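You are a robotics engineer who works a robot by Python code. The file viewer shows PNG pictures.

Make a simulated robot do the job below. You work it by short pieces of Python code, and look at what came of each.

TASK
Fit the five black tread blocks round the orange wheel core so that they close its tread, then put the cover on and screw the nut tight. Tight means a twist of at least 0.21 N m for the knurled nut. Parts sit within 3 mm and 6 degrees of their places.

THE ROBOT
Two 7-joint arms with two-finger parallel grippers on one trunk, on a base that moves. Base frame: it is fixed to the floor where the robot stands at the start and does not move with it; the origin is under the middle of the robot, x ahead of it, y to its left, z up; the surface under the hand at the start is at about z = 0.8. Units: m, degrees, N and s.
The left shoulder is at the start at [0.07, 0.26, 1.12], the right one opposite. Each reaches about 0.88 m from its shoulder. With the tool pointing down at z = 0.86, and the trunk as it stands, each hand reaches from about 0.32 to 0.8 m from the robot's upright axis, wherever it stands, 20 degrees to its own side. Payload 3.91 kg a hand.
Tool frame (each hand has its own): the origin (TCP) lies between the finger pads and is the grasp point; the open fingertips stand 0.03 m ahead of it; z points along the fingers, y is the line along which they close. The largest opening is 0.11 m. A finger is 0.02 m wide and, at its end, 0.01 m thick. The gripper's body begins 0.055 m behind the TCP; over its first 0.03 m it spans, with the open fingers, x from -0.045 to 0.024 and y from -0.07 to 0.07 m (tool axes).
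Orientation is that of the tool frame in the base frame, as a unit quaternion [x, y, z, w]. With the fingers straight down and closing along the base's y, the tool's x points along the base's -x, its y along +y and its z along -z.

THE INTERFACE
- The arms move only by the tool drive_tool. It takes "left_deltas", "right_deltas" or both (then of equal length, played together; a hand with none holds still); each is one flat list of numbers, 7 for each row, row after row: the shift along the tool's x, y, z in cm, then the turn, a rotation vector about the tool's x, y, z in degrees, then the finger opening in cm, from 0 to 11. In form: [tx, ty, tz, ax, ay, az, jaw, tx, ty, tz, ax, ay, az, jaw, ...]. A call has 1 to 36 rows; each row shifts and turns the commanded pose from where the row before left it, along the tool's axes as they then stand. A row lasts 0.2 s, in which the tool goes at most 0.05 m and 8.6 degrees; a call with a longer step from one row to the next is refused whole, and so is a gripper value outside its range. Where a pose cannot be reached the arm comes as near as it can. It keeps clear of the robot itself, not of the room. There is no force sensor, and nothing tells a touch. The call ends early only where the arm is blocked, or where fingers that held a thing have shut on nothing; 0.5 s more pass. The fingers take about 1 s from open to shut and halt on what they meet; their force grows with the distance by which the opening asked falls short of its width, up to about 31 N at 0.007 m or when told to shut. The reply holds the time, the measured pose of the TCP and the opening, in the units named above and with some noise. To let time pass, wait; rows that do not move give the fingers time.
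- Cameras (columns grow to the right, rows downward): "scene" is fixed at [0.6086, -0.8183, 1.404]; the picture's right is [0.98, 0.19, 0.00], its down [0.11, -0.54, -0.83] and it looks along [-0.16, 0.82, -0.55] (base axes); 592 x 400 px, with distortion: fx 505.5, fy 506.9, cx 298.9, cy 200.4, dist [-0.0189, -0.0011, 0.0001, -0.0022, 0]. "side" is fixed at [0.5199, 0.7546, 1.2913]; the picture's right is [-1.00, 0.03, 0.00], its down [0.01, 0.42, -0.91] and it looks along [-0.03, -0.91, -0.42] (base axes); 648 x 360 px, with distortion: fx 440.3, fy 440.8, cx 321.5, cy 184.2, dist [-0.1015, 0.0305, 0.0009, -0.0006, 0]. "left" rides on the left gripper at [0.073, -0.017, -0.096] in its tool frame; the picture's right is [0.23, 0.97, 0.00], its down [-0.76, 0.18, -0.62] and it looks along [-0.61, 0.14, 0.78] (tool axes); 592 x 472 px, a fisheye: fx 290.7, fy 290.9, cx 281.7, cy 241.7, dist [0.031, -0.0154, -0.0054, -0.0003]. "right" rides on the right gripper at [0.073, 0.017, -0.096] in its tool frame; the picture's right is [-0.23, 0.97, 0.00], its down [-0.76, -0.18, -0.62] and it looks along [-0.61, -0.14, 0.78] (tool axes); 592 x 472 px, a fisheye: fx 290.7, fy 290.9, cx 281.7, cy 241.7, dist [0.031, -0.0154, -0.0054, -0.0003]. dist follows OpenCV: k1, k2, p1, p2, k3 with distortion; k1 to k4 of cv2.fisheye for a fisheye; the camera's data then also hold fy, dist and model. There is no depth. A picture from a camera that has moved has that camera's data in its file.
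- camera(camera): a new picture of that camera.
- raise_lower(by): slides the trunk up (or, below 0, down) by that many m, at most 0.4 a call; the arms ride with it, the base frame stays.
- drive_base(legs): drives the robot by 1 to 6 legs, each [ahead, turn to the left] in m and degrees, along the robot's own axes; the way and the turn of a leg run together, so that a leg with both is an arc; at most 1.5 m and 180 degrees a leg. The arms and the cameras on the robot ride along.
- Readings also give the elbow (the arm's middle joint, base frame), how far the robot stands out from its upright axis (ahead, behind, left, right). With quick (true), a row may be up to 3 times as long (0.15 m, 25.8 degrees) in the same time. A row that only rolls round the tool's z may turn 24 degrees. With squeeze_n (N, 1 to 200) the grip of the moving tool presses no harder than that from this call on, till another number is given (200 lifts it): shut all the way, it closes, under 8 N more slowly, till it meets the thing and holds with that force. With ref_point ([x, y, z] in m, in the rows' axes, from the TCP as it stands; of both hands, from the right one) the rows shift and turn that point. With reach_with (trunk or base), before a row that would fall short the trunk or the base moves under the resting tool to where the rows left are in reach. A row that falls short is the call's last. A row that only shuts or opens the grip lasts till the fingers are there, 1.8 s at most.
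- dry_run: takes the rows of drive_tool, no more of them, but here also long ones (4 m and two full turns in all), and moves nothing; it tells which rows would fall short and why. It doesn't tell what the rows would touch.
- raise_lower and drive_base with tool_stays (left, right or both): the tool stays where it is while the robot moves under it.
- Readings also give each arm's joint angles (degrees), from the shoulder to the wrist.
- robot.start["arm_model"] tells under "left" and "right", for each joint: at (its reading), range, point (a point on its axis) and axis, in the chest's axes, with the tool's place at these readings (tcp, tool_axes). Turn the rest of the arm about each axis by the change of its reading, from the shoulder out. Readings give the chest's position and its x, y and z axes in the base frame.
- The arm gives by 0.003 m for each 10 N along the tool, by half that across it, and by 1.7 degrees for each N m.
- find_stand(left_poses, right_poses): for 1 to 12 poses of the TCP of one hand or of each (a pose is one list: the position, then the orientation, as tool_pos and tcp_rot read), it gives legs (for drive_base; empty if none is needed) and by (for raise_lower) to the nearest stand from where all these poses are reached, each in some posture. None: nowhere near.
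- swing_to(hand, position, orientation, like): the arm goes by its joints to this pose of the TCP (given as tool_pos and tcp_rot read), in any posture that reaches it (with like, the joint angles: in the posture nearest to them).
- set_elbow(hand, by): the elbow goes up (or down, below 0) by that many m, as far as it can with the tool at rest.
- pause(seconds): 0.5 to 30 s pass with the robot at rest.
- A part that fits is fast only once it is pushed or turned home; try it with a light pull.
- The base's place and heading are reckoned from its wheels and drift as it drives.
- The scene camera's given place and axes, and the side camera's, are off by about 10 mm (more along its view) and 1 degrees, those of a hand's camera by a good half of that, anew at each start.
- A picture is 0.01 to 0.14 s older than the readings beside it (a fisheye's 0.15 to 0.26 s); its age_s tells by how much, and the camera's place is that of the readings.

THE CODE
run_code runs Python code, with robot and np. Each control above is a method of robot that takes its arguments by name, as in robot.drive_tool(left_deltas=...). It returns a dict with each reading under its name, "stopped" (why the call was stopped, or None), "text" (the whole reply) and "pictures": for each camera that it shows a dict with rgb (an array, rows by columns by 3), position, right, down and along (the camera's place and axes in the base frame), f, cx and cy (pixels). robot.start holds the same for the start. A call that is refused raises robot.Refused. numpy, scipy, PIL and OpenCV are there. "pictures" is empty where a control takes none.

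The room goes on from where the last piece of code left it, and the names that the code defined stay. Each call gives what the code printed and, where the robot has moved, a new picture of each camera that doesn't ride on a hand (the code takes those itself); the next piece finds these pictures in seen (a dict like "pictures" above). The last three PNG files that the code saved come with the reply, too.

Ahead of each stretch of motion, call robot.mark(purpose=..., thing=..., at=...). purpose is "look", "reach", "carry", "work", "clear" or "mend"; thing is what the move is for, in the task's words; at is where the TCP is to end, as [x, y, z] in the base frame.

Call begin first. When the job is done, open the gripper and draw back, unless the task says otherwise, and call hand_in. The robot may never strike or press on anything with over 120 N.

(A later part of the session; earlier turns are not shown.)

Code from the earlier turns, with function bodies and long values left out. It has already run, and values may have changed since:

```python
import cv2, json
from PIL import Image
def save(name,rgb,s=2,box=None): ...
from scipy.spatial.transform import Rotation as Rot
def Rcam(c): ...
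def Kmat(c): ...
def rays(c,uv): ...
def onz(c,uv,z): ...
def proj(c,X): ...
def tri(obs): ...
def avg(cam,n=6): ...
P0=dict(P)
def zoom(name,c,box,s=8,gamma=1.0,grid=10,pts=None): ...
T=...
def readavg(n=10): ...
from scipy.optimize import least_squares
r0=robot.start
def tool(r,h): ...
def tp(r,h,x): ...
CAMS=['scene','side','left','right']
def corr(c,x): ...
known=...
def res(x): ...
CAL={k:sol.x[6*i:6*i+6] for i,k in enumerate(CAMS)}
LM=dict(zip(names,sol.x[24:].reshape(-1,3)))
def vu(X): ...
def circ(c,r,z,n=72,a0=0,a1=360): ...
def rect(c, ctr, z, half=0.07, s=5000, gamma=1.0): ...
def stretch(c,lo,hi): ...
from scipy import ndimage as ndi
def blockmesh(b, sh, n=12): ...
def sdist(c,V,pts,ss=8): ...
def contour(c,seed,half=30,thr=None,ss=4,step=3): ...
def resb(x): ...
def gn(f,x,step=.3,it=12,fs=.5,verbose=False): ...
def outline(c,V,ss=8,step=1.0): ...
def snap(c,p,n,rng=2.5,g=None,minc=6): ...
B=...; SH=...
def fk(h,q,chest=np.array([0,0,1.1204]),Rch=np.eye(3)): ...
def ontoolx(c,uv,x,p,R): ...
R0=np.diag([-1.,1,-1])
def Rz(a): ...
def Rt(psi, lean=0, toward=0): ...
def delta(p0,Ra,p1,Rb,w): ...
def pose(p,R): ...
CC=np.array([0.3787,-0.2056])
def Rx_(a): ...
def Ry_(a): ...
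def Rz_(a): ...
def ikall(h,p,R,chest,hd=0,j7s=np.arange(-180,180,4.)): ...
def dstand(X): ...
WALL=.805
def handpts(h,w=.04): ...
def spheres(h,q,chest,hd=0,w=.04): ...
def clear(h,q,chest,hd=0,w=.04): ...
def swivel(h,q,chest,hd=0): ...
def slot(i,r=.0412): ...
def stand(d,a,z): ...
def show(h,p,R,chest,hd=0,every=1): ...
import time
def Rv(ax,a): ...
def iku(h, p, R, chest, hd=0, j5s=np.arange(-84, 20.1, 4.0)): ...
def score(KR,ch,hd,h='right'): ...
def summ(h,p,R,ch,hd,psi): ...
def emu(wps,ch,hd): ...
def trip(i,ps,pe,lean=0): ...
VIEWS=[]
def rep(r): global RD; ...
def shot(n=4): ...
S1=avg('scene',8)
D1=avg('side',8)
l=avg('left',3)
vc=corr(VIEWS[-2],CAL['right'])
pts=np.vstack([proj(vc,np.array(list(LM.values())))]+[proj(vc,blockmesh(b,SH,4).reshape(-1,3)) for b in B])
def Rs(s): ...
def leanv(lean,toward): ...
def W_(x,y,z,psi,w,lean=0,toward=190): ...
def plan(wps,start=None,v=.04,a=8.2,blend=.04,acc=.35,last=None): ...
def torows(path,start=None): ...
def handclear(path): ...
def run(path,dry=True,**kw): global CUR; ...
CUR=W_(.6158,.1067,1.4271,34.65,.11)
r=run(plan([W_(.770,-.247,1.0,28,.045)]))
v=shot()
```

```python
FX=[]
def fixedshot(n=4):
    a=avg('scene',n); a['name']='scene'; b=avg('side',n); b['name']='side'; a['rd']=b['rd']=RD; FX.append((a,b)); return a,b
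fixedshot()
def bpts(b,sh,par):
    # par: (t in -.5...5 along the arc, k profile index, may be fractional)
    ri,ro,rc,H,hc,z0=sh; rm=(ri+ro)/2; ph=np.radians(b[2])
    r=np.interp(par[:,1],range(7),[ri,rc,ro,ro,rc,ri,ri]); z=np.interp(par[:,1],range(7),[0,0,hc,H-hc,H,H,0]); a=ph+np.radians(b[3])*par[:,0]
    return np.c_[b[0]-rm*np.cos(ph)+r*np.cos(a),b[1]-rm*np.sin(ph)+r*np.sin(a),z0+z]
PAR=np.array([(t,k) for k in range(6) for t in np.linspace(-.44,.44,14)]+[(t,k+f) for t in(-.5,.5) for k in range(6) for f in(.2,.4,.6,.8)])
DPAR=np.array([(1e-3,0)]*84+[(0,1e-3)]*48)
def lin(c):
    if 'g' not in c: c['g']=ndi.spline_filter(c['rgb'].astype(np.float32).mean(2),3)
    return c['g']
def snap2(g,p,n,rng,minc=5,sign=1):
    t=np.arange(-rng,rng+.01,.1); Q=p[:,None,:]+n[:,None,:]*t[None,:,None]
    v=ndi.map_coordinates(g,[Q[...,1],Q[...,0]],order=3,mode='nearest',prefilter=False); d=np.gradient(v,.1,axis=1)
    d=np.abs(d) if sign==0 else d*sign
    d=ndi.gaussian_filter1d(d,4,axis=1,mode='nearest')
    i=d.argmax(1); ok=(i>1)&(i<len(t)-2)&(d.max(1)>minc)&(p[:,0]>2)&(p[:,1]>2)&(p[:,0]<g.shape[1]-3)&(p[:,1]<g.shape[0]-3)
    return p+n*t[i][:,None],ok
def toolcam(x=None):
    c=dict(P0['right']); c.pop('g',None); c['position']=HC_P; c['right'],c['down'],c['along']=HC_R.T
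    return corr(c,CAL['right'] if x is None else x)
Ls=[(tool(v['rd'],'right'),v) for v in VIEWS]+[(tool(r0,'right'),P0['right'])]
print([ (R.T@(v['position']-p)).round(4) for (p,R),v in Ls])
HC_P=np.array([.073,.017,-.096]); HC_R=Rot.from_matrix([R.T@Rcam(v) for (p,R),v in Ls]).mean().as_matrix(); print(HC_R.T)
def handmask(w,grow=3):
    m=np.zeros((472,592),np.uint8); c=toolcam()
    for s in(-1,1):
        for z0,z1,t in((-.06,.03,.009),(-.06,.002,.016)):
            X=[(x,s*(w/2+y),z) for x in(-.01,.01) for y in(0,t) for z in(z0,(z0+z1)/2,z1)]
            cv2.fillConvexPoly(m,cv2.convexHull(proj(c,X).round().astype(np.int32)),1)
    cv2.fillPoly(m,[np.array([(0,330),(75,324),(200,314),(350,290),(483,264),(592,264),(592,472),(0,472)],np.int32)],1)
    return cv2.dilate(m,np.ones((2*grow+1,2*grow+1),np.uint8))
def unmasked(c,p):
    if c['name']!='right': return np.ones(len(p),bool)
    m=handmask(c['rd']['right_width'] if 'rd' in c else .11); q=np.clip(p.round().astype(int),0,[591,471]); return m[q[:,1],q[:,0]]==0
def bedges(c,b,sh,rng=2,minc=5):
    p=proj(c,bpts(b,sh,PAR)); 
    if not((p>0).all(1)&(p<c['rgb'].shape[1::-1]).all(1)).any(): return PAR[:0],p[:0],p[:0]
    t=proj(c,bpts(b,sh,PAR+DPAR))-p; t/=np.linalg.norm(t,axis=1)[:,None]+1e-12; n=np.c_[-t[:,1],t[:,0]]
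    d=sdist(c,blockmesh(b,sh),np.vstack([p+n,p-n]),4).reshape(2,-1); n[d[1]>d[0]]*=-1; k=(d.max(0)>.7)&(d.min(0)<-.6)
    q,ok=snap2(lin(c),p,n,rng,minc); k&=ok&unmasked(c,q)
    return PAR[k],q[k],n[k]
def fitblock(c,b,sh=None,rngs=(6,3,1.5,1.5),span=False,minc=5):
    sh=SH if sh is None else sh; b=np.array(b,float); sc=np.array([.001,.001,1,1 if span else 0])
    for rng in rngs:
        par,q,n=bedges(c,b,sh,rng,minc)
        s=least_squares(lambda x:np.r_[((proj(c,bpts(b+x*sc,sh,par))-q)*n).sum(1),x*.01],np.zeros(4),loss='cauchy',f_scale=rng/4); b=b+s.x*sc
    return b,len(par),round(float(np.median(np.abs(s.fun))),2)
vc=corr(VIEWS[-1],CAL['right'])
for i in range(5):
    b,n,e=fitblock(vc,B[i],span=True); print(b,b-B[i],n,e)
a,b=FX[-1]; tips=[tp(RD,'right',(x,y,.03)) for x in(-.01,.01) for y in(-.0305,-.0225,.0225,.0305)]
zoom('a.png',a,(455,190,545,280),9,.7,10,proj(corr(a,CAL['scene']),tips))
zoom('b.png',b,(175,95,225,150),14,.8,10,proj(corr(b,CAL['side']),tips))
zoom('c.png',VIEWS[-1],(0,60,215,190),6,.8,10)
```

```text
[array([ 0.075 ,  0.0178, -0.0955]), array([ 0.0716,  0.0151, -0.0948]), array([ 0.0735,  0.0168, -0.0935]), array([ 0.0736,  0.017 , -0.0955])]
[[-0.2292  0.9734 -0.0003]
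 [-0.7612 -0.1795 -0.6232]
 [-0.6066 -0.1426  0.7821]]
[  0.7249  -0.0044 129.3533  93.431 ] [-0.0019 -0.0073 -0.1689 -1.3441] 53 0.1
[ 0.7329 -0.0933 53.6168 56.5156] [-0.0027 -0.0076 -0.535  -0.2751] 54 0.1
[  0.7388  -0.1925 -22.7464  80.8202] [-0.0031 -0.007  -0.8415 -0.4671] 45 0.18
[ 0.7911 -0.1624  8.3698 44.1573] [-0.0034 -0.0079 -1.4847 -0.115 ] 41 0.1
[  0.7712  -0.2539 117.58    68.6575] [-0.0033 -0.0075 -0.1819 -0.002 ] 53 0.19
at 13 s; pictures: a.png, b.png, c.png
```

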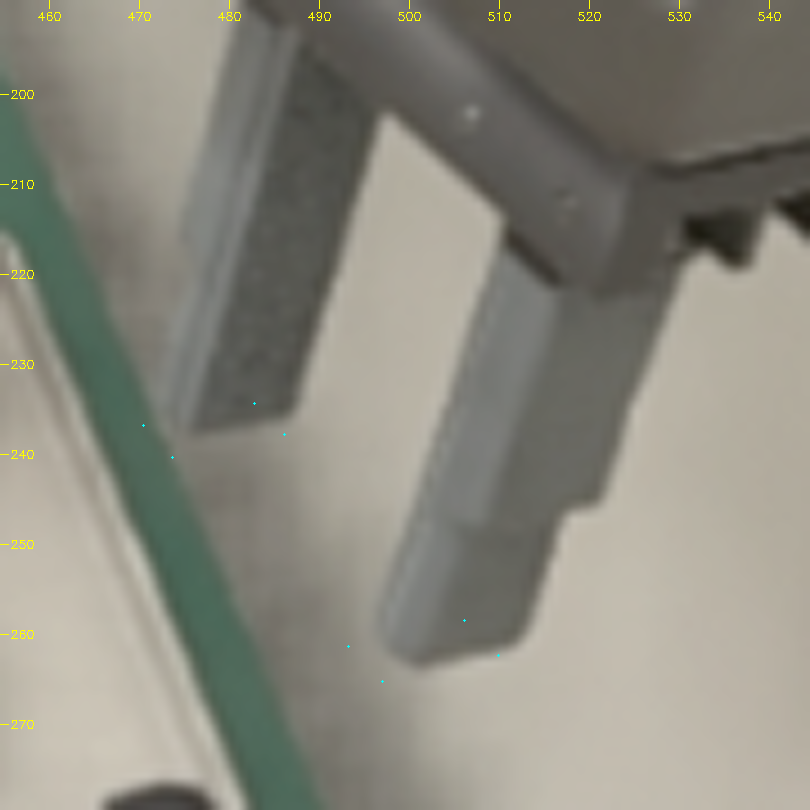

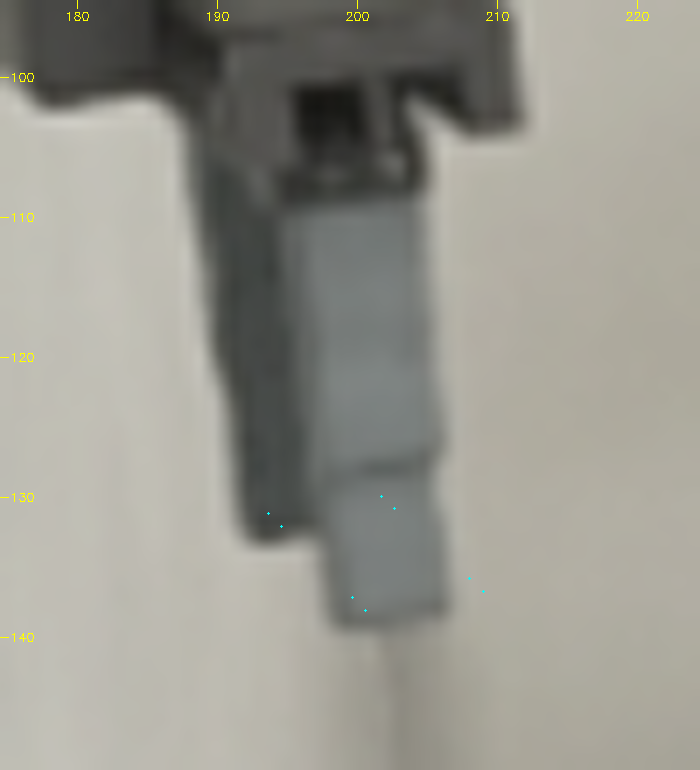

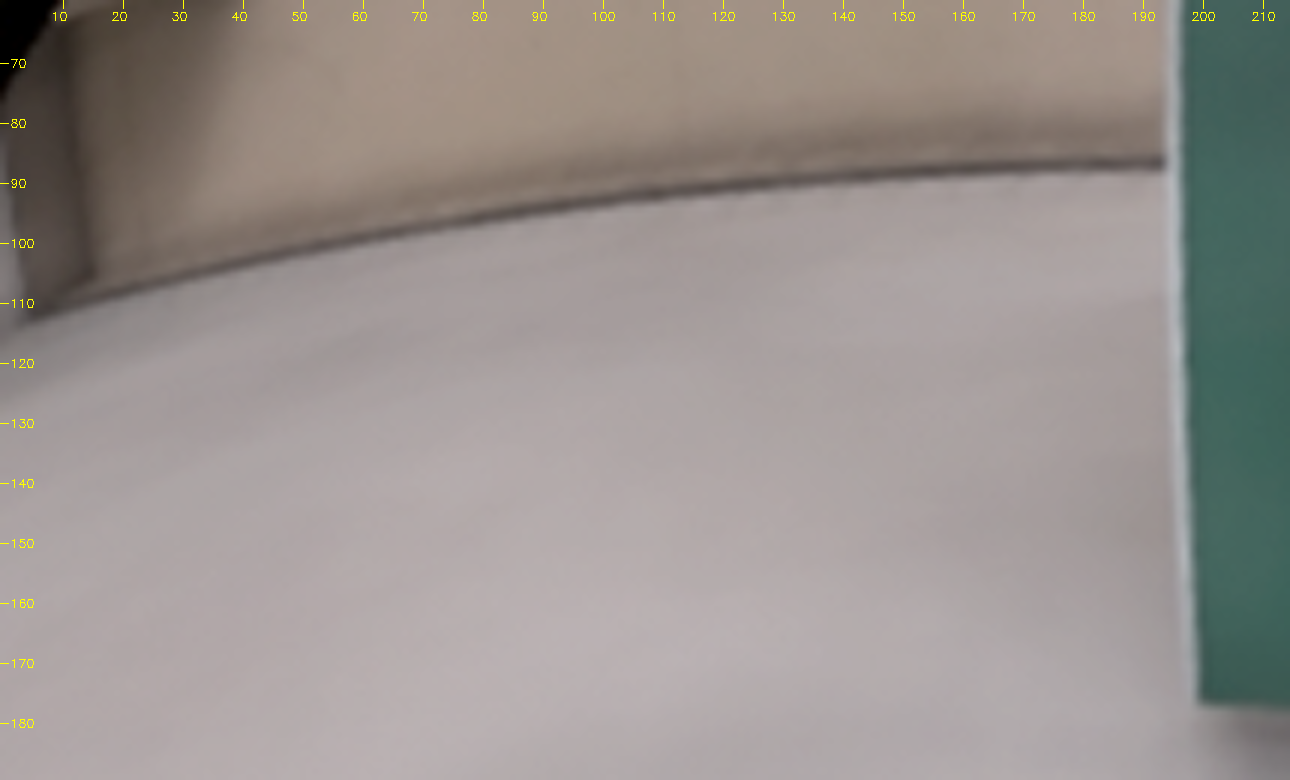

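```python
def camtool(v):
    R=Rcam(v)@HC_R.T; U,_,V=np.linalg.svd(R); R=U@V; return v['position']-R@HC_P,R
for v in [P0['right']]+VIEWS:
    p,R=camtool(v); rd=v.get('rd',r0); pf=fk('right',rd['right_joint angles'],np.array(rd['chest position']),np.array(rd['chest axes']).T)[0]
    print(v['position'],v['right'],v['along'],'tcp',p,rd['right_tool_pos'],pf)
for i in range(3):
    c=robot.camera(camera='right')['pictures']['right']; print(c['position'],c['right'],c['along'],c['age_s']); time.sleep(.2)
print('skirting top',vu(onz(vc,[(190,85.3),(190,88),(100,91.5),(100,94.2),(30,103.5),(30,106)],.08)))
print('foot',vu(onz(vc,[(190,81),(16,104)],0.)),'table corner',vu(onz(vc,[(199.3,176.7)],.7975)))
```

```text
[ 0.3714 -0.2667  1.2226] [ 0.2267  0.974  -0.0022] [ 0.6059 -0.1427 -0.7826] tcp [ 0.4443 -0.2837  1.1265] [0.445, -0.2837, 1.1271] [ 0.444  -0.284   1.1283]
[ 0.3708 -0.2665  1.5227] [0.2278 0.9737 0.0008] [ 0.6063 -0.1413 -0.7826] tcp [ 0.4438 -0.2833  1.4266] [0.4456, -0.2843, 1.4271] [ 0.4441 -0.2848  1.4254]
[0.5483 0.0784 1.5219] [-0.3654  0.9309  0.0002] [ 0.5806  0.2282 -0.7816] tcp [0.6181 0.106  1.426 ] [0.6158, 0.1067, 1.4271] [0.6173 0.1065 1.4277]
[ 0.6989 -0.2681  1.0935] [-0.2563  0.9666  0.0001] [ 0.6022  0.1598 -0.7822] tcp [ 0.7713 -0.2487  0.9975] [0.7716, -0.2481, 1.0] [ 0.7717 -0.2478  0.9997]
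[ 0.6989 -0.2681  1.0935] [-0.2563  0.9666  0.0001] [ 0.6022  0.1598 -0.7822] 0.21
[ 0.6989 -0.2681  1.0935] [-0.2563  0.9666  0.0001] [ 0.6022  0.1598 -0.7822] 0.21
[ 0.6989 -0.2681  1.0935] [-0.2563  0.9666  0.0001] [ 0.6022  0.1598 -0.7822] 0.21
skirting top [[ 0.7945 -0.6777  0.08  ]
 [ 0.8041 -0.6779  0.08  ]
 [ 0.7917 -1.0405  0.08  ]
 [ 0.8023 -1.0419  0.08  ]
 [ 0.7856 -1.4356  0.08  ]
 [ 0.7969 -1.4383  0.08  ]]
foot [[ 0.7898 -0.7007  0.    ]
 [ 0.7802 -1.6266  0.    ]] table corner [[ 0.7917 -0.4626  0.7975]]
at 13 s; pictures: none, as the robot has not moved
```

```python
CUR[:3]+=[.0014,-.0009,-.0004]; CUR[3]+=.07; RD['cmd']=CUR.copy()
r=run(plan([W_(.7715,-.2540,.878,27.6,.042)]))
v=shot(); save('a.png',v['rgb'],2); a,b=fixedshot()
print(camtool(v)[0])
tips=[tp(RD,'right',(x,y,.03))+[.003,.007,0] for x in(-.01,.01) for y in(-.029,-.021,.021,.029)]
zoom('b.png',a,(440,260,520,350),10,.7,10,proj(corr(a,CAL['scene']),tips))
```

```text
rows 5 hand clear [0.1296 0.0351]
t 14.4 stopped None p [ 0.7698 -0.2548  0.8778] psi 27.4 z [-0.0024  0.0015 -1.    ] w 0.0417 
  q [  62.4   65.4 -119.6   61.4  -35.3   12.5  102.8] sw 29 clear 0.144 0.036 chest [0.0919 0.0869 1.42  ] base [0.0921, 0.0883, 34.6]
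  err mm [-1.7 -0.8 -0.2] deg [ 0.084   0.1387 -0.1671]
[ 0.7707 -0.253   0.8779]
at 14 s; pictures: scene, side, a.png, b.png
```

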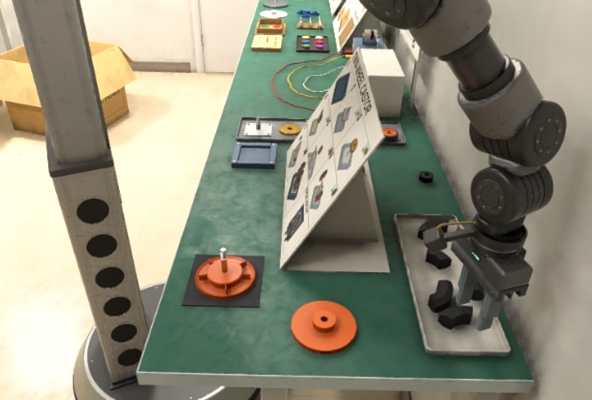

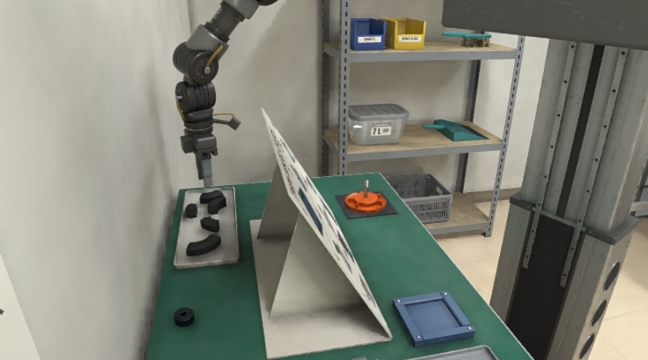

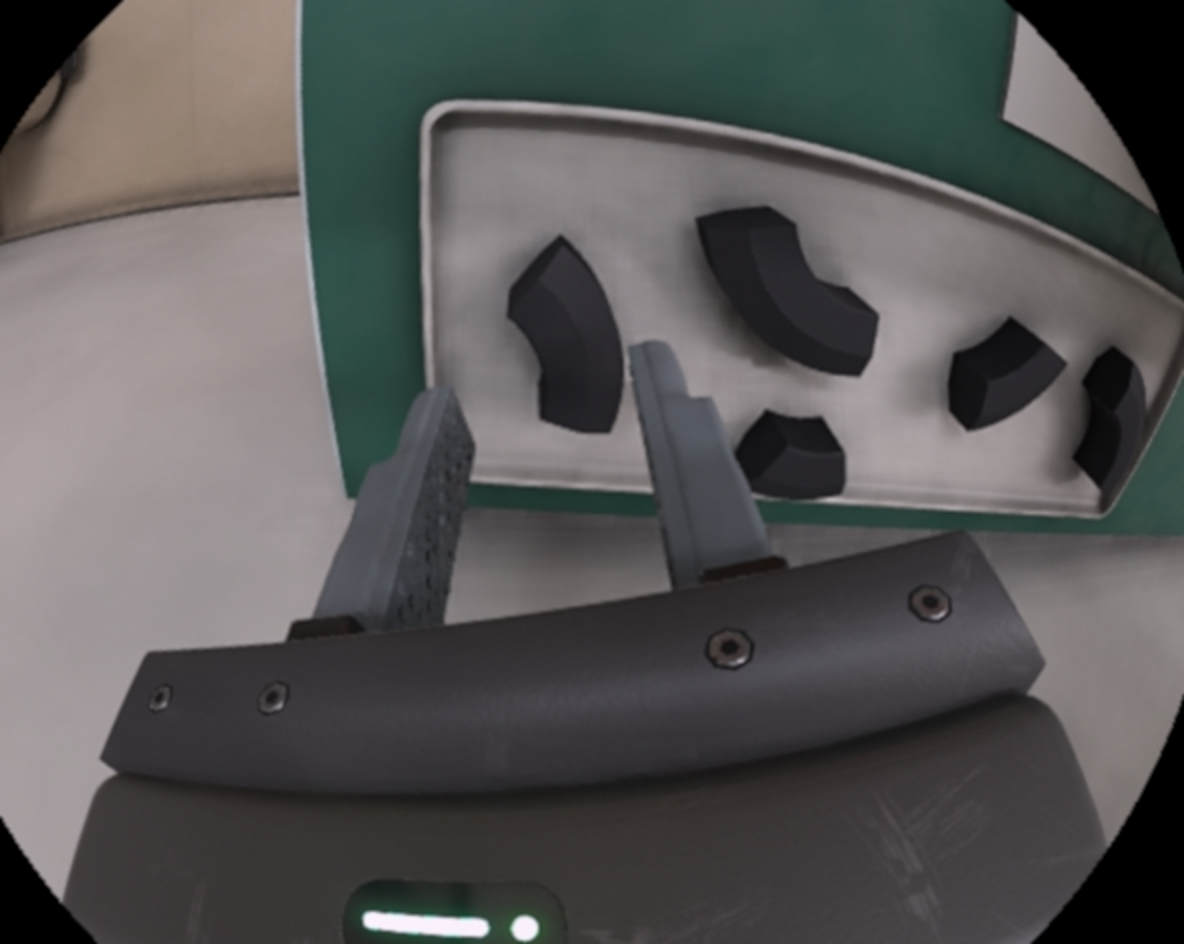

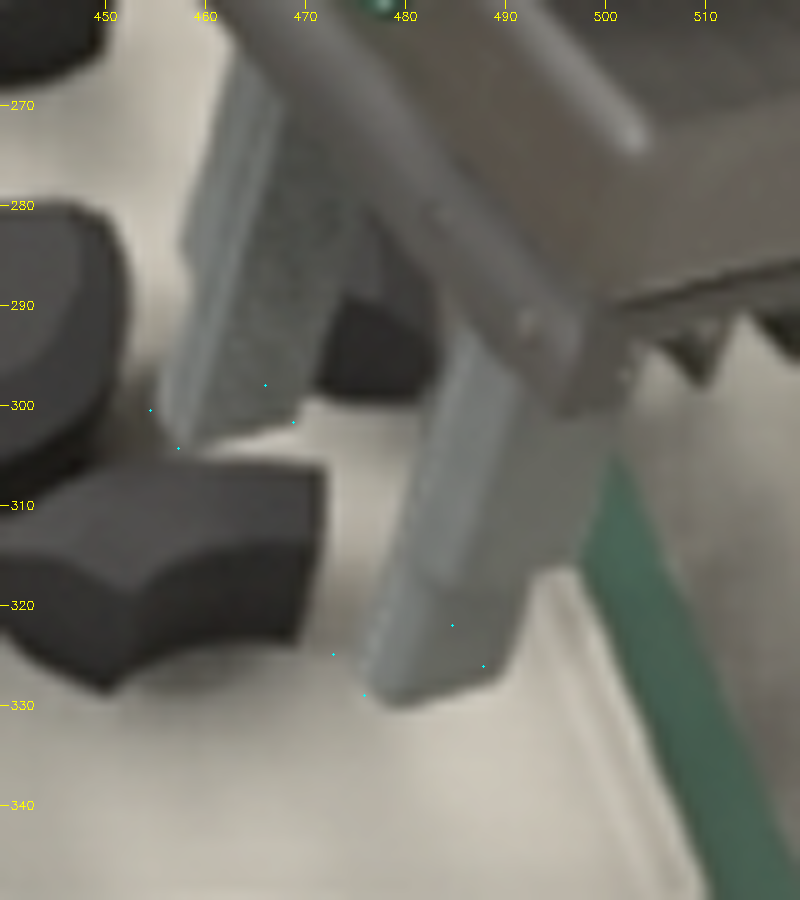

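```python
a,b=fixedshot(); v=shot(); VIEWS.pop(-2)
ac=corr(a,CAL['scene']); d=onz(ac,[(450,329)],.8024)-onz(ac,[(461.7,344)],.8024); print('shift',d)
b4=B[4]+[d[0,0],d[0,1],0,0]
print('scene',fitblock(ac,b4,rngs=(2,1.5,1.2)))
def est(v):
    # best guess of the tool pose for a hand picture: mean of command, reading and camera data
    rd=v.get('rd',r0); L=[camtool(v),tool(rd,'right')]
    if 'cmd' in rd: L+=[(rd['cmd'][:3],Rs(rd['cmd']))]*2
    return np.mean([l[0] for l in L],0),Rot.from_matrix([l[1] for l in L]).mean().as_matrix()
def hcam(v,x=None,pR=None):
    p,R=est(v) if pR is None else pR; lin(v); c=dict(v); c['position']=p+R@HC_P; c['right'],c['down'],c['along']=(R@HC_R).T
    return corr(c,CAL['right'] if x is None else x)
vc=hcam(v); print(est(v)[0])
BN=B+[-.003,-.007,-.4,0]; BN[4]=b4+[-.003,-.007,-.4,0]
for i in range(5):
    bb,n,e=fitblock(vc,BN[i],span=True,rngs=(8,4,2,1.5)); print(bb,bb-BN[i],n,e); BN[i,:3]=bb[:3]
zoom('a.png',vc,(200,80,592,270),4,.7,20,np.vstack([proj(vc,blockmesh(b,SH).reshape(-1,3)) for b in BN]))
dif=np.abs(a['rgb'].astype(int)-S1['rgb']).clip(0,85).astype(np.uint8)*3; save('b.png',dif,2)
```

```text
shift [[-0.0158  0.0264  0.    ]]
scene (array([  0.7586,  -0.2211, 118.57  ,  68.6596]), 44, 0.1)
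[ 0.7709 -0.2539  0.8779]
[  0.7261   0.0021 128.6919  96.6033] [ 0.0022  0.0062 -0.4302  1.8282] 45 0.16
[ 0.7347 -0.0885 54.1283 58.4817] [0.0022 0.0041 0.3765 1.6911] 53 0.19
[  0.7409  -0.1902 -22.1636  84.3874] [0.002  0.0023 0.1412 3.1   ] 43 0.13
[ 0.7936 -0.1593  7.7796 45.4486] [ 0.0022  0.0023 -1.6749  1.1763] 39 0.25
[  0.7515  -0.2283 117.5988  70.4127] [-0.0043 -0.0014  0.237   1.7532] 3 0.0
at 14 s; pictures: a.png, b.png
```

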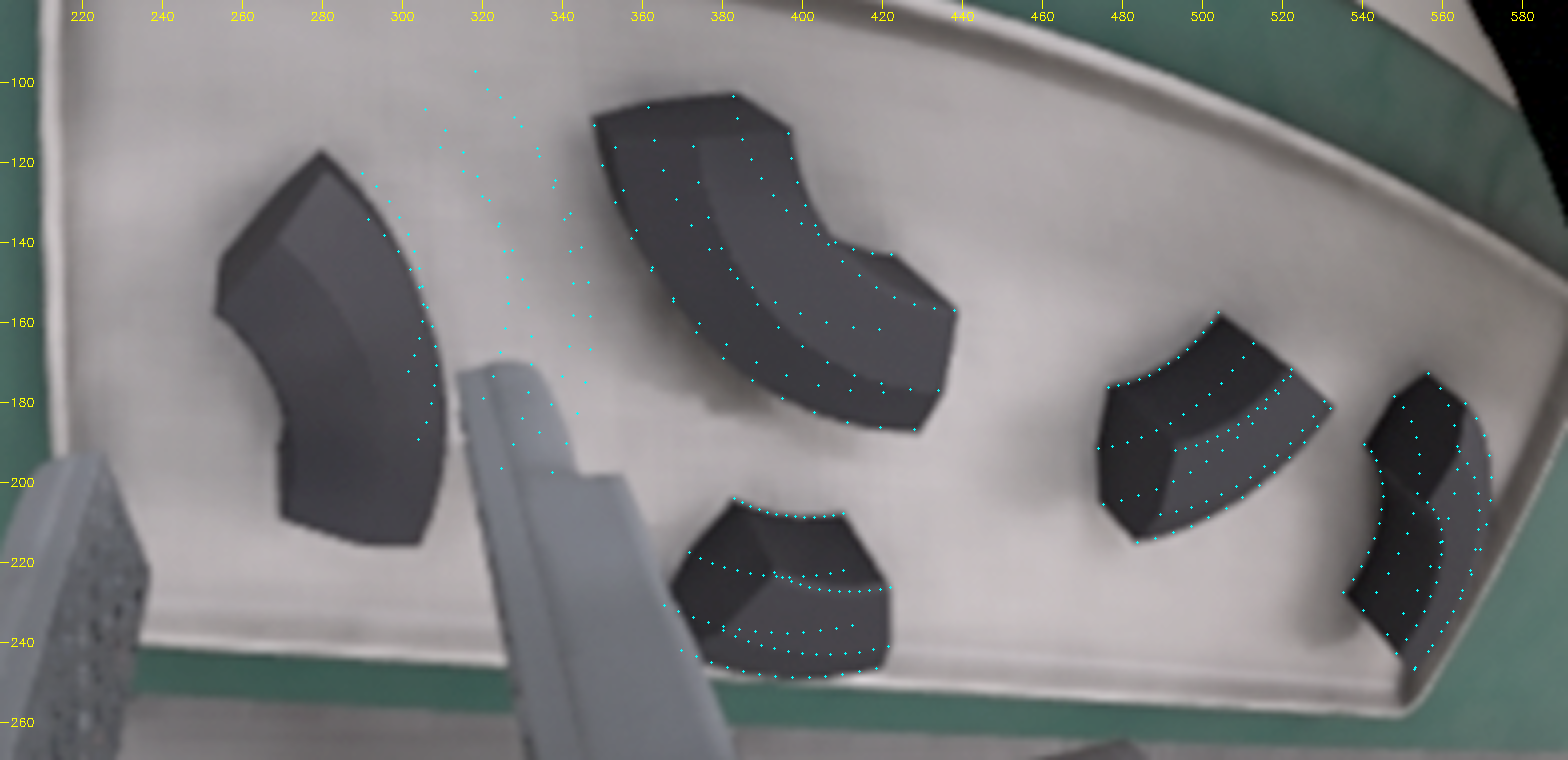

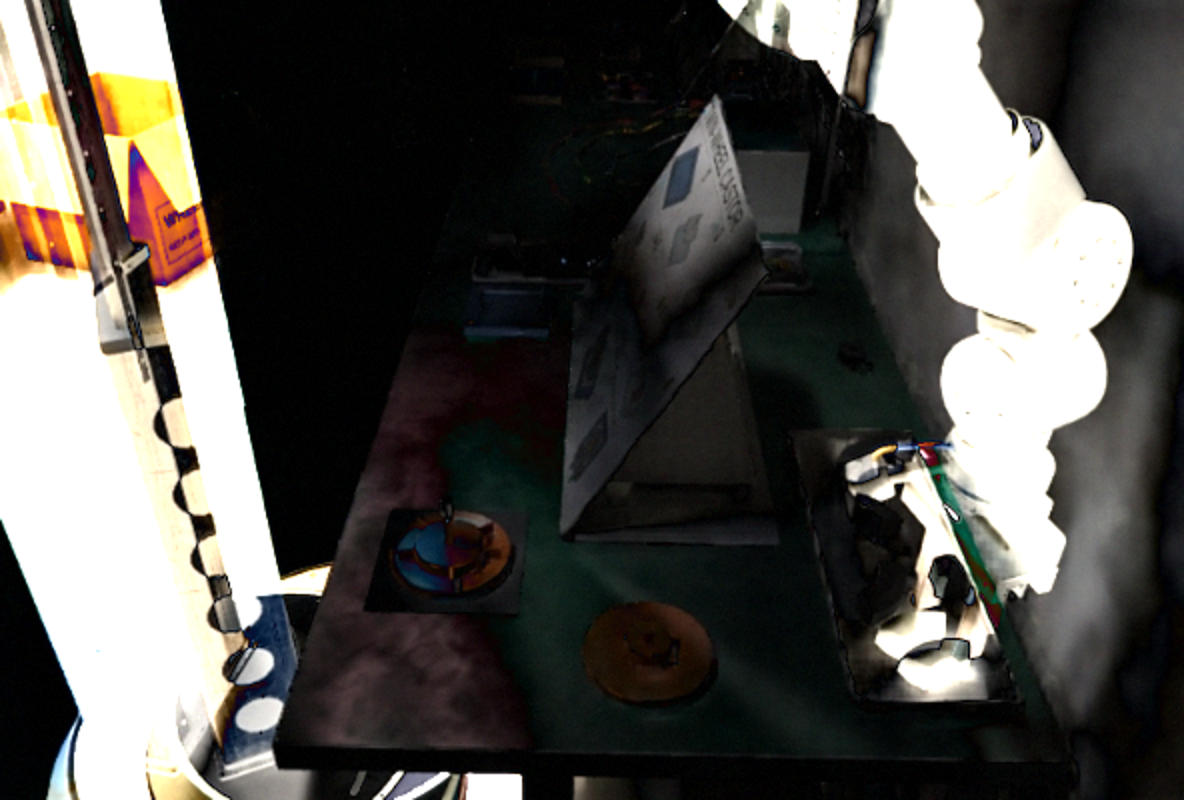

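```python
print(v['age_s'],a['age_s'],b['age_s'])
print('old place in hand view',fitblock(vc,[.7725,-.2535,117.6,68.7],span=True))
def multi(name,L,s=10,gamma=.8,lo=0,hi=255,cols=4):
    ims=[]
    for c,box,pts in L:
        zoom('/tmp/t.bmp',stretch(c,lo,hi),box,s,gamma,5 if s>=8 else 10,pts); ims.append(np.array(Image.open('/tmp/t.bmp')))
    while len(ims)%cols and len(ims)>cols: ims.append(ims[0]*0)
    Image.fromarray(np.vstack([np.hstack(ims[i:i+cols]) for i in range(0,len(ims),cols)])).save(name)
multi('a.png',[(VIEWS[1],(150,195,190,250),None),(VIEWS[1],(372,150,412,205),None),(VIEWS[0],(372,150,412,205),None)],12,1,30,190)
multi('b.png',[(VIEWS[2],(205,185,245,240),None),(VIEWS[2],(305,160,345,215),None),(VIEWS[3],(305,160,345,215),None)],12,1,30,190)
multi('c.png',[(FX[0][0],(465,225,520,270),None),(FX[1][0],(445,290,500,335),None),(FX[0][1],(172,105,227,150),None),(FX[1][1],(180,150,235,195),None)],12,1,20,200,2)
```

```text
0.211 0.078 0.08
old place in hand view (array([ 0.7684, -0.2538, 98.1813, 64.817 ]), 9, 0.06)
at 14 s; pictures: a.png, b.png, c.png
```

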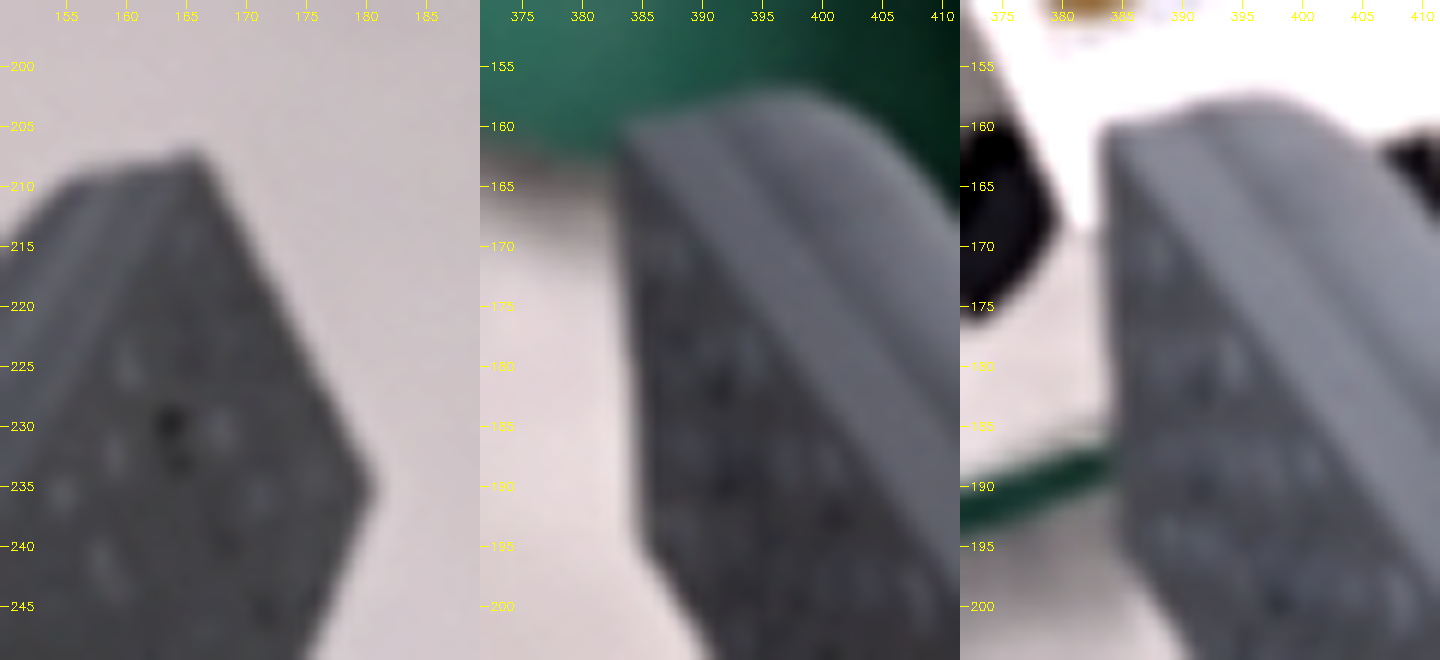

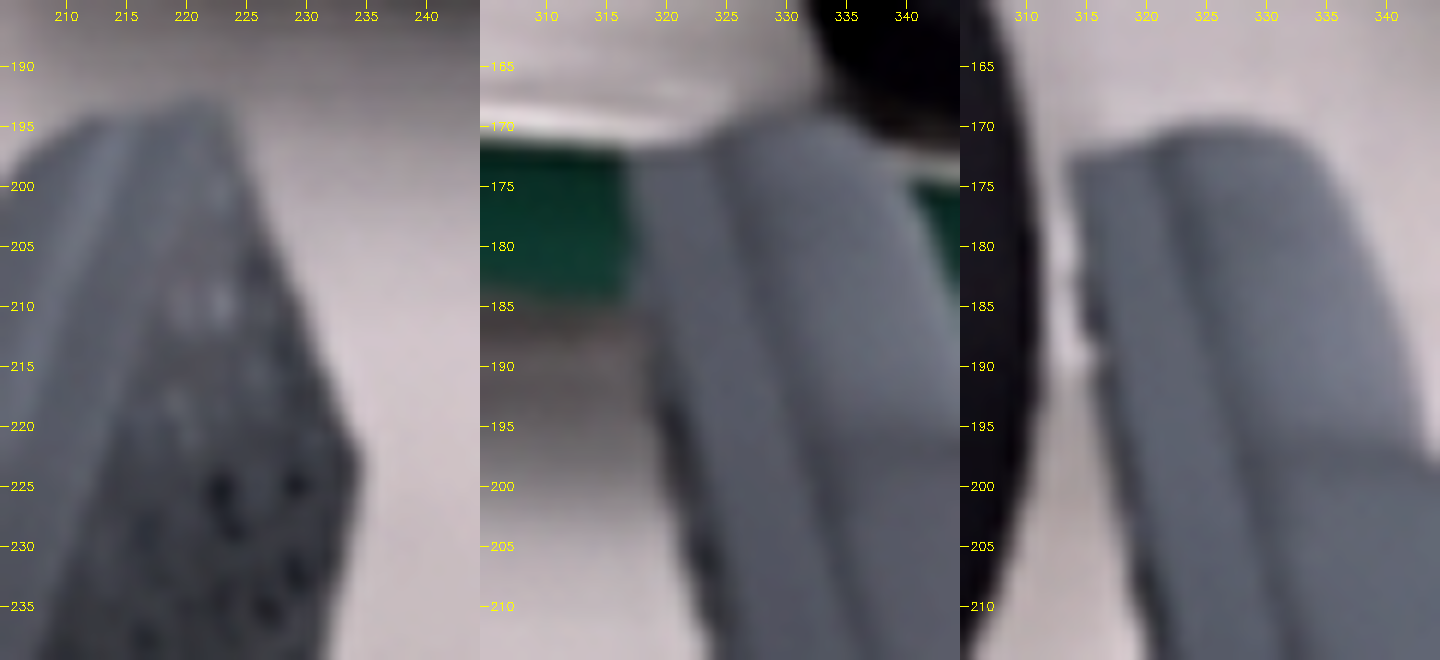

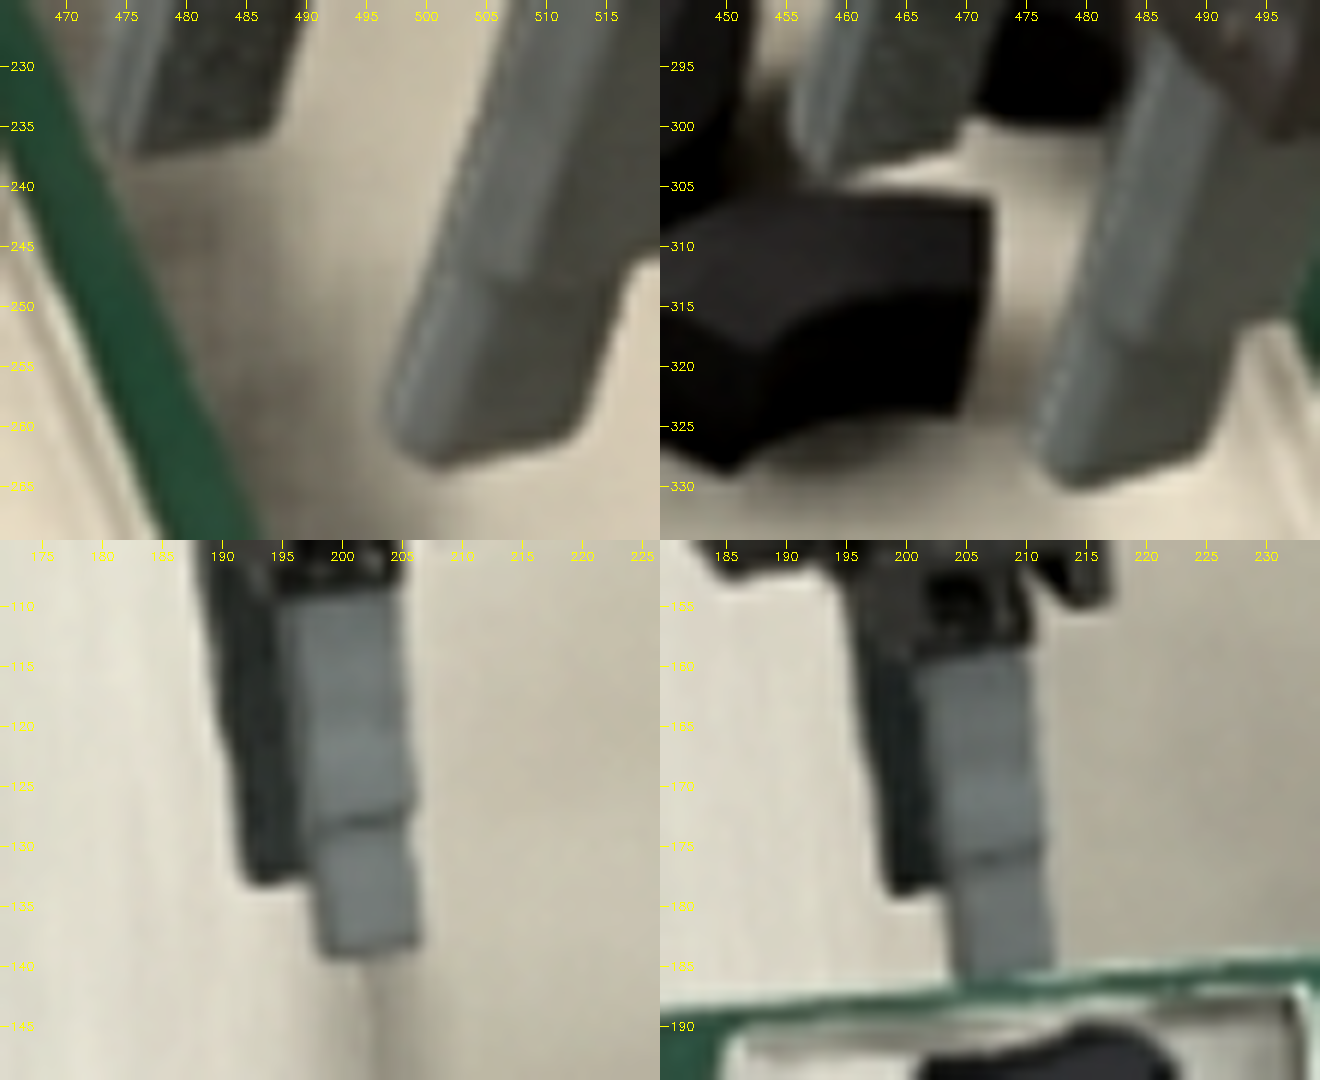

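```python
P0['right']['rd']={k:v for k,v in r0.items() if k!='pictures'}
for k in P0: P0[k].pop('g',None)
HV=[P0['right']]+VIEWS   # hand views; the first two were taken before the drive
T.pop('stand top -y',None)
for k in ['tray --','tray +-','tray -+','tray ++']: T.pop(k,None)
add={1:{'mat --':(270.7,26.3),'mat +-':(291.3,73),'mat ++':(339.8,55),'mat -+':(321,7.7),'table --':(214,36.3),'table +-':(303.3,217.5),'cover hole':(293,118),'nut':(465.5,149.8),'scr1':(456.7,25),'scr2':(482,22),'gold':(509,32.3),'stand top +y':(553,116.7),'sbase':(354.5,141)},
2:{'cover hole':(133.2,9),'nut':(297.3,125.2),'sbase':(178.2,57.2),'table +-':(103,118),'gold':(416.8,31.5),'owheel':(379.5,123),'boxbot':(414,150.3),'boxtop':(432.3,169),'stand top +y':(395.3,88.3),'scr2':(384.8,3.2)},
3:{'table +-':(199.3,176.7),'sbase':(419.7,43)},4:{'table +-':(173,248),'sbase':(500.7,58.5)}}
for i,dd in add.items():
    for k,uv in dd.items(): T[k].append((HV[i],uv))
FC=[(.11,1,-1,(166.3,207)),(.11,-1,-1,(181,235)),(.11,1,1,(383,159.7)),(.11,-1,1,(384.8,195.5)),(.045,1,-1,(223.2,192.5)),(.045,-1,-1,(234.8,222.7)),(.045,1,1,(316.5,171.8)),(.042,1,1,(313.3,172.5))]
KF=[('scene',0,(0,-.063,.03),(227.3,179),1),('scene',0,(0,.055,.03),(254.7,131.6),.5),('side',0,(0,.063,.03),(340.3,82),.8),
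('scene',3,(.0094,.0225,.03),(475.5,237.8),.5),('scene',3,(-.0094,.0225,.03),(487,235.7),.5),('scene',4,(.0094,.021,.03),(458.5,304.3),.5),('scene',4,(-.0094,.021,.03),(469.3,301.8),.5),
('side',3,(0,.0305,.03),(202.35,139.05),.5),('side',3,(-.0094,-.0225,.03),(192.5,133.3),.7),('side',4,(-.0094,-.021,.03),(199,179.3),.7)]
KL=[k for k in known if k[0]['name']=='left']+[known[10],known[11],known[12]]
class Prm:
    def __init__(s): s.v={}; s.sc={}; s.pr={}
    def add(s,k,v,sc,pr=None): s.v[k]=np.array(v,float); s.sc[k]=np.broadcast_to(np.array(sc,float),s.v[k].shape); s.pr[k]=pr
    def un(s,x):
        o={}; i=0
        for k,v in s.v.items(): o[k]=v+x[i:i+v.size].reshape(v.shape)*s.sc[k]; i+=v.size
        return o
    def solve(s,f,**kw):
        def g(x):
            p=s.un(x); r=np.concatenate([np.ravel(a) for a in f(p)]); r=np.sign(r)*np.sqrt(4*np.log1p(r*r/4))
            return np.concatenate([r]+[np.ravel((p[k]-pr[0])/pr[1]) for k,pr in s.pr.items() if pr is not None])
        so=least_squares(g,np.zeros(sum(v.size for v in s.v.values())),diff_step=None,method='lm',**kw); s.v=s.un(so.x)
        sd=np.sqrt(np.abs(np.diag(np.linalg.pinv(so.jac.T@so.jac)))); z=s.un(sd); s.sd={k:z[k]-s.v[k] for k in z}; return so
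S6=np.array([.001]*3+[.002]*3)
def odo(c,o):
    R=Rz_(o[2]); d=dict(c); d['position']=R@c['position']+[o[0],o[1],0]
    for k in('right','down','along'): d[k]=R@c[k]
    return d
G=Prm()
for k in CAMS:
    s=1 if k in('scene','side') else .6; G.add(k,CAL[k],S6,(0,s*np.array([.008]*3+[.014]*3)))
G.add('odo',[-.001,-.001,-.005],.001,(0,np.array([.005,.005,.015])))
G.add('noise',np.zeros((5,6)),S6,(0,np.array([.0005]*3+[.0012]*3)))
G.add('pad',[.0094,0],.001,(np.array([.0097,0]),np.array([.001,.0003])))
names=list(T); G.add('lm',[LM[n] for n in names],.001)
G.add('B',B+[-.002,-.005,-.3,0],[.001,.001,1,1]); G.add('SH',SH,.001); G.add('bias',[0,0,0],.1,(0,.2))
ESTS=[est(v) for v in HV]
def allcams(p):
    C={}; TP=[]
    for k in('scene','side','left'): lin(P0[k]); C[id(P0[k])]=C[k]=odo(corr(P0[k],p[k]),p['odo'])
    for i,v in enumerate(HV):
        pp,R=ESTS[i]; pp=pp+p['noise'][i,:3]; R=Rot.from_rotvec(p['noise'][i,3:]).as_matrix()@R
        if i<2: Ro=Rz_(p['odo'][2]); pp=Ro@pp+[*p['odo'][:2],0]; R=Ro@R
        TP.append((pp,R)); C[id(v)]=C[i]=hcam(v,p['right'],(pp,R))
    return C,TP
def padedges():
    c=toolcam(G.v['right']); o=[]
    for s,zs in((-1,np.linspace(-.025,.026,12)),(1,np.linspace(-.02,.026,12))):
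        X=np.array([(-.0094,s*.055,z) for z in zs]); p=proj(c,X); t=proj(c,X+[0,0,1e-4])-p; t/=np.linalg.norm(t,axis=1)[:,None]; n=np.c_[-t[:,1],t[:,0]]; n*=-s*np.sign(n[:,:1])
        q,ok=snap2(lin(VIEWS[1]),p,n,3); o.append((s,zs[ok],q[ok],n[ok]))
    return o
PE=padedges()
def gres(p):
    C,TP=allcams(p); o=[]; by={}
    for n,X in zip(names,p['lm']):
        for c,uv in T[n]: by.setdefault(id(c),[]).append((*X,*uv))
    for k,L in by.items(): L=np.array(L); o.append((proj(C[k],L[:,:3])-L[:,3:])/.5)
    tc=toolcam(p['right']); xw,dy=p['pad']
    o.append((proj(tc,[(sx*xw,sy*(w/2+dy),.03) for w,sx,sy,uv in FC])-[f[3] for f in FC])/.3)
    for s,zs,q,n in PE: o.append(((proj(tc,[(-xw,s*(.055+dy),z) for z in zs])-q)*n).sum(1)/.8)
    for cam,i,x,uv,s in KF: o.append((proj(C[cam],TP[i][0]+TP[i][1]@x)[0]-uv)/s)
    for c,X,uv,s in KL: o.append((proj(corr(P0[c['name']],p[c['name']]),X)[0]-uv)/(s*1.5))
    for k,j,par,q,n in EO: o.append((((proj(C[k],bpts(p['B'][j],p['SH'],par))-q)*n).sum(1)+p['bias'][{'scene':0,'side':1}.get(k,2)])/.5)
    return o
t=time.time()
for it,rng in enumerate((3,2,1.5)):
    C,TP=allcams(G.v); EO=[]
    for k,js in(('scene',range(5)),('side',range(5)),(0,(2,4)),(1,(2,3,4)),(2,range(5)),(3,range(5)),(4,range(4))):
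        for j in js:
            bb=fitblock(C[k],G.v['B'][j],G.v['SH'],span=True)[0] if it==0 and k in(3,4) else G.v['B'][j]
            e=bedges(C[k],bb,G.v['SH'],rng)
            if len(e[0]): EO.append((k,j,*e))
    so=G.solve(gres,max_nfev=1500); print(so.cost,len(so.fun),time.time()-t)
for k in['scene','side','right','odo','noise','pad','B','SH','bias']: print(k,G.v[k],'+-',G.sd[k] if G.v[k].ndim==1 else G.sd[k][-1])
print({n:x.round(4).tolist() for n,x in zip(names,G.v['lm'])})
```

```text
172.9814612501779 1796 7.788476943969727
154.23042764537865 1796 12.339103698730469
143.76613462110137 1794 14.840215682983398
scene [ 0.0007 -0.0002  0.0108 -0.0104  0.0176 -0.0165] +- [0.0015 0.0011 0.0011 0.0013 0.0017 0.0014]
side [ 0.0055 -0.0043 -0.0012  0.0002 -0.0051  0.0003] +- [0.0016 0.0011 0.0016 0.0011 0.0017 0.0019]
right [ 0.0038  0.0007  0.0029 -0.004   0.0026  0.0036] +- [0.0002 0.0002 0.0003 0.0012 0.0011 0.0009]
odo [-0.0022 -0.0012 -0.0061] +- [0.0007 0.0013 0.0015]
noise [[ 0.0002  0.0001  0.0001  0.0003 -0.0004 -0.0008]
 [ 0.      0.      0.0002  0.0006 -0.0003  0.0001]
 [ 0.0002 -0.0002 -0.0002 -0.0006 -0.0001 -0.0005]
 [ 0.      0.0001  0.0006  0.0004 -0.0001  0.0001]
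 [-0.0002  0.     -0.0009 -0.0008  0.0003  0.0006]] +- [0.0004 0.0004 0.0004 0.0009 0.0011 0.0009]
pad [0.0096 0.0006] +- [0.0001 0.0001]
B [[  0.7253  -0.0033 129.0422  95.7498]
 [  0.7331  -0.0923  53.6515  58.095 ]
 [  0.7391  -0.1918 -22.646   82.8672]
 [  0.7915  -0.1616   8.4752  45.5543]
 [  0.7714  -0.2533 117.4339  69.9836]] +- [0.0004 0.0004 0.264  0.5154]
SH [0.029  0.0524 0.0438 0.0233 0.005  0.8034] +- [0.0003 0.0003 0.0004 0.0002 0.0002 0.0005]
bias [-0.1554 -0.1161 -0.2989] +- [0.0433 0.0385 0.0352]
{'stud top': [0.3761, -0.2087, 0.8654], 'mat --': [0.3258, -0.2798, 0.8002], 'mat +-': [0.4482, -0.2592, 0.8014], 'mat ++': [0.4269, -0.1378, 0.8017], 'mat -+': [0.305, -0.1586, 0.8015], 'cover hole': [0.5549, -0.2802, 0.8186], 'table --': [0.3111, -0.4101, 0.7966], 'table +-': [0.8612, -0.3168, 0.7983], 'stand foot': [0.4617, -0.1686, 0.8075], 'nut': [0.7204, 0.1938, 0.8155], 'stand top +y': [0.5389, 0.2716, 1.0647], 'scr1': [0.3685, 0.1735, 0.8143], 'scr2': [0.3545, 0.2579, 0.8144], 'scr3': [0.2702, 0.2432, 0.8141], 'gold': [0.3749, 0.3591, 0.8105], 'owheel': [0.6302, 0.3801, 0.8192], 'boxtop': [0.6558, 0.5193, 0.9189], 'boxbot': [0.6552, 0.5171, 0.8023], 'sbase': [0.652, -0.1355, 0.8019]}
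at 14 s; pictures: none, as the robot has not moved
```

```python
def adopt():
    global Sn,Dn,SH,BN,LM,CC
    for k in CAMS: CAL[k]=G.v[k].copy()
    SH=G.v['SH'].copy(); LM=dict(zip(names,G.v['lm']))
def fx(c): lin(c); return odo(corr(c,CAL[c['name']]),G.v['odo'])
adopt(); BN=G.v['B'].copy()
a,b=fixedshot(); 
bs,n,e=fitblock(fx(a),[.7556,-.228,118,70],rngs=(2,1.5,1.2)); print(bs,n,e); BN[4]=bs
print('side',fitblock(fx(b),bs,rngs=(1.5,1.2)))
print('B2 scene',fitblock(fx(a),BN[2],rngs=(1.5,1.2)))
C,TP=allcams(G.v); print('hand',onz(C[4],[(253,157),(269,208.5)],.8267),onz(C[4],[(281,121),(304,215.5)],.8217))
def foot(b):
    t=np.linspace(-.5,.5,40); par=np.array([(x,2) for x in t]+[(.5,k) for k in np.linspace(2,0,12)]+[(x,0) for x in t[::-1]]+[(-.5,k) for k in np.linspace(0,2,12)]); return bpts(b,SH,par)[:,:2]
RT=0.0399
def grasp_xy(b,off=0): return b[:2]+(RT-(SH[0]+SH[1])/2+off)*np.array([np.cos(np.radians(b[2])),np.sin(np.radians(b[2]))])
def fingerroom(i,w,off=0,others=range(5)):
    b=BN[i]; c=grasp_xy(b,off); R=Rz(b[2])[:2,:2]; o={}
    for j in others:
        q=(foot(BN[j])-c)@R
        o[j]=[round(1000*float(np.hypot(np.maximum(0,np.abs(q[:,0]-s*(w/2+.005))-.005),np.maximum(0,np.abs(q[:,1])-.01)).min()),1) for s in(-1,1)]
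    return o
print(fingerroom(2,.033)); print(fingerroom(2,.035,-.0015)); print(fingerroom(4,.030))
im=np.full((900,700,3),255,np.uint8)
def px(q): return np.c_[(np.array(q)[:,0]-.68)*4000,(-.09-np.array(q)[:,1])*4000].astype(np.int32)
for bb in BN: cv2.fillPoly(im,[px(foot(bb))],(60,60,60))
for i,w,col in((2,.033,(255,0,0)),(4,.033,(0,0,255)),(3,.033,(0,160,0))):
    for s in(-1,1):
        q=np.array([(s*w/2,-.01),(s*(w/2+.01),-.01),(s*(w/2+.01),.01),(s*w/2,.01)])@Rz(BN[i,2])[:2,:2].T+grasp_xy(BN[i]); cv2.polylines(im,[px(q)],True,col,1)
save('a.png',im,1)
zoom('b.png',a,(415,265,495,345),10,.6,10,np.vstack([proj(fx(a),blockmesh(BN[j],SH).reshape(-1,3)) for j in(2,4)]))
```

```text
[  0.7555  -0.2273 118.5158  70.    ] 42 0.09
side (array([  0.7551,  -0.2267, 117.6999,  70.    ]), 49, 0.08)
B2 scene (array([  0.7393,  -0.1921, -21.7706,  82.8672]), 43, 0.11)
hand [[ 0.7597 -0.2681  0.8267]
 [ 0.7893 -0.2525  0.8267]] [[ 0.7384 -0.2582  0.8217]
 [ 0.7921 -0.2299  0.8217]]
{0: [138.8, 159.3], 1: [61.6, 78.8], 2: [3.6, 4.0], 3: [52.4, 21.8], 4: [36.0, 2.1]}
{0: [137.9, 159.0], 1: [61.4, 78.5], 2: [5.8, 3.5], 3: [54.7, 21.9], 4: [38.2, 2.5]}
{0: [209.1, 170.7], 1: [128.7, 90.0], 2: [35.0, 0.0], 3: [61.6, 37.6], 4: [2.2, 2.5]}
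at 14 s; pictures: a.png, b.png
```

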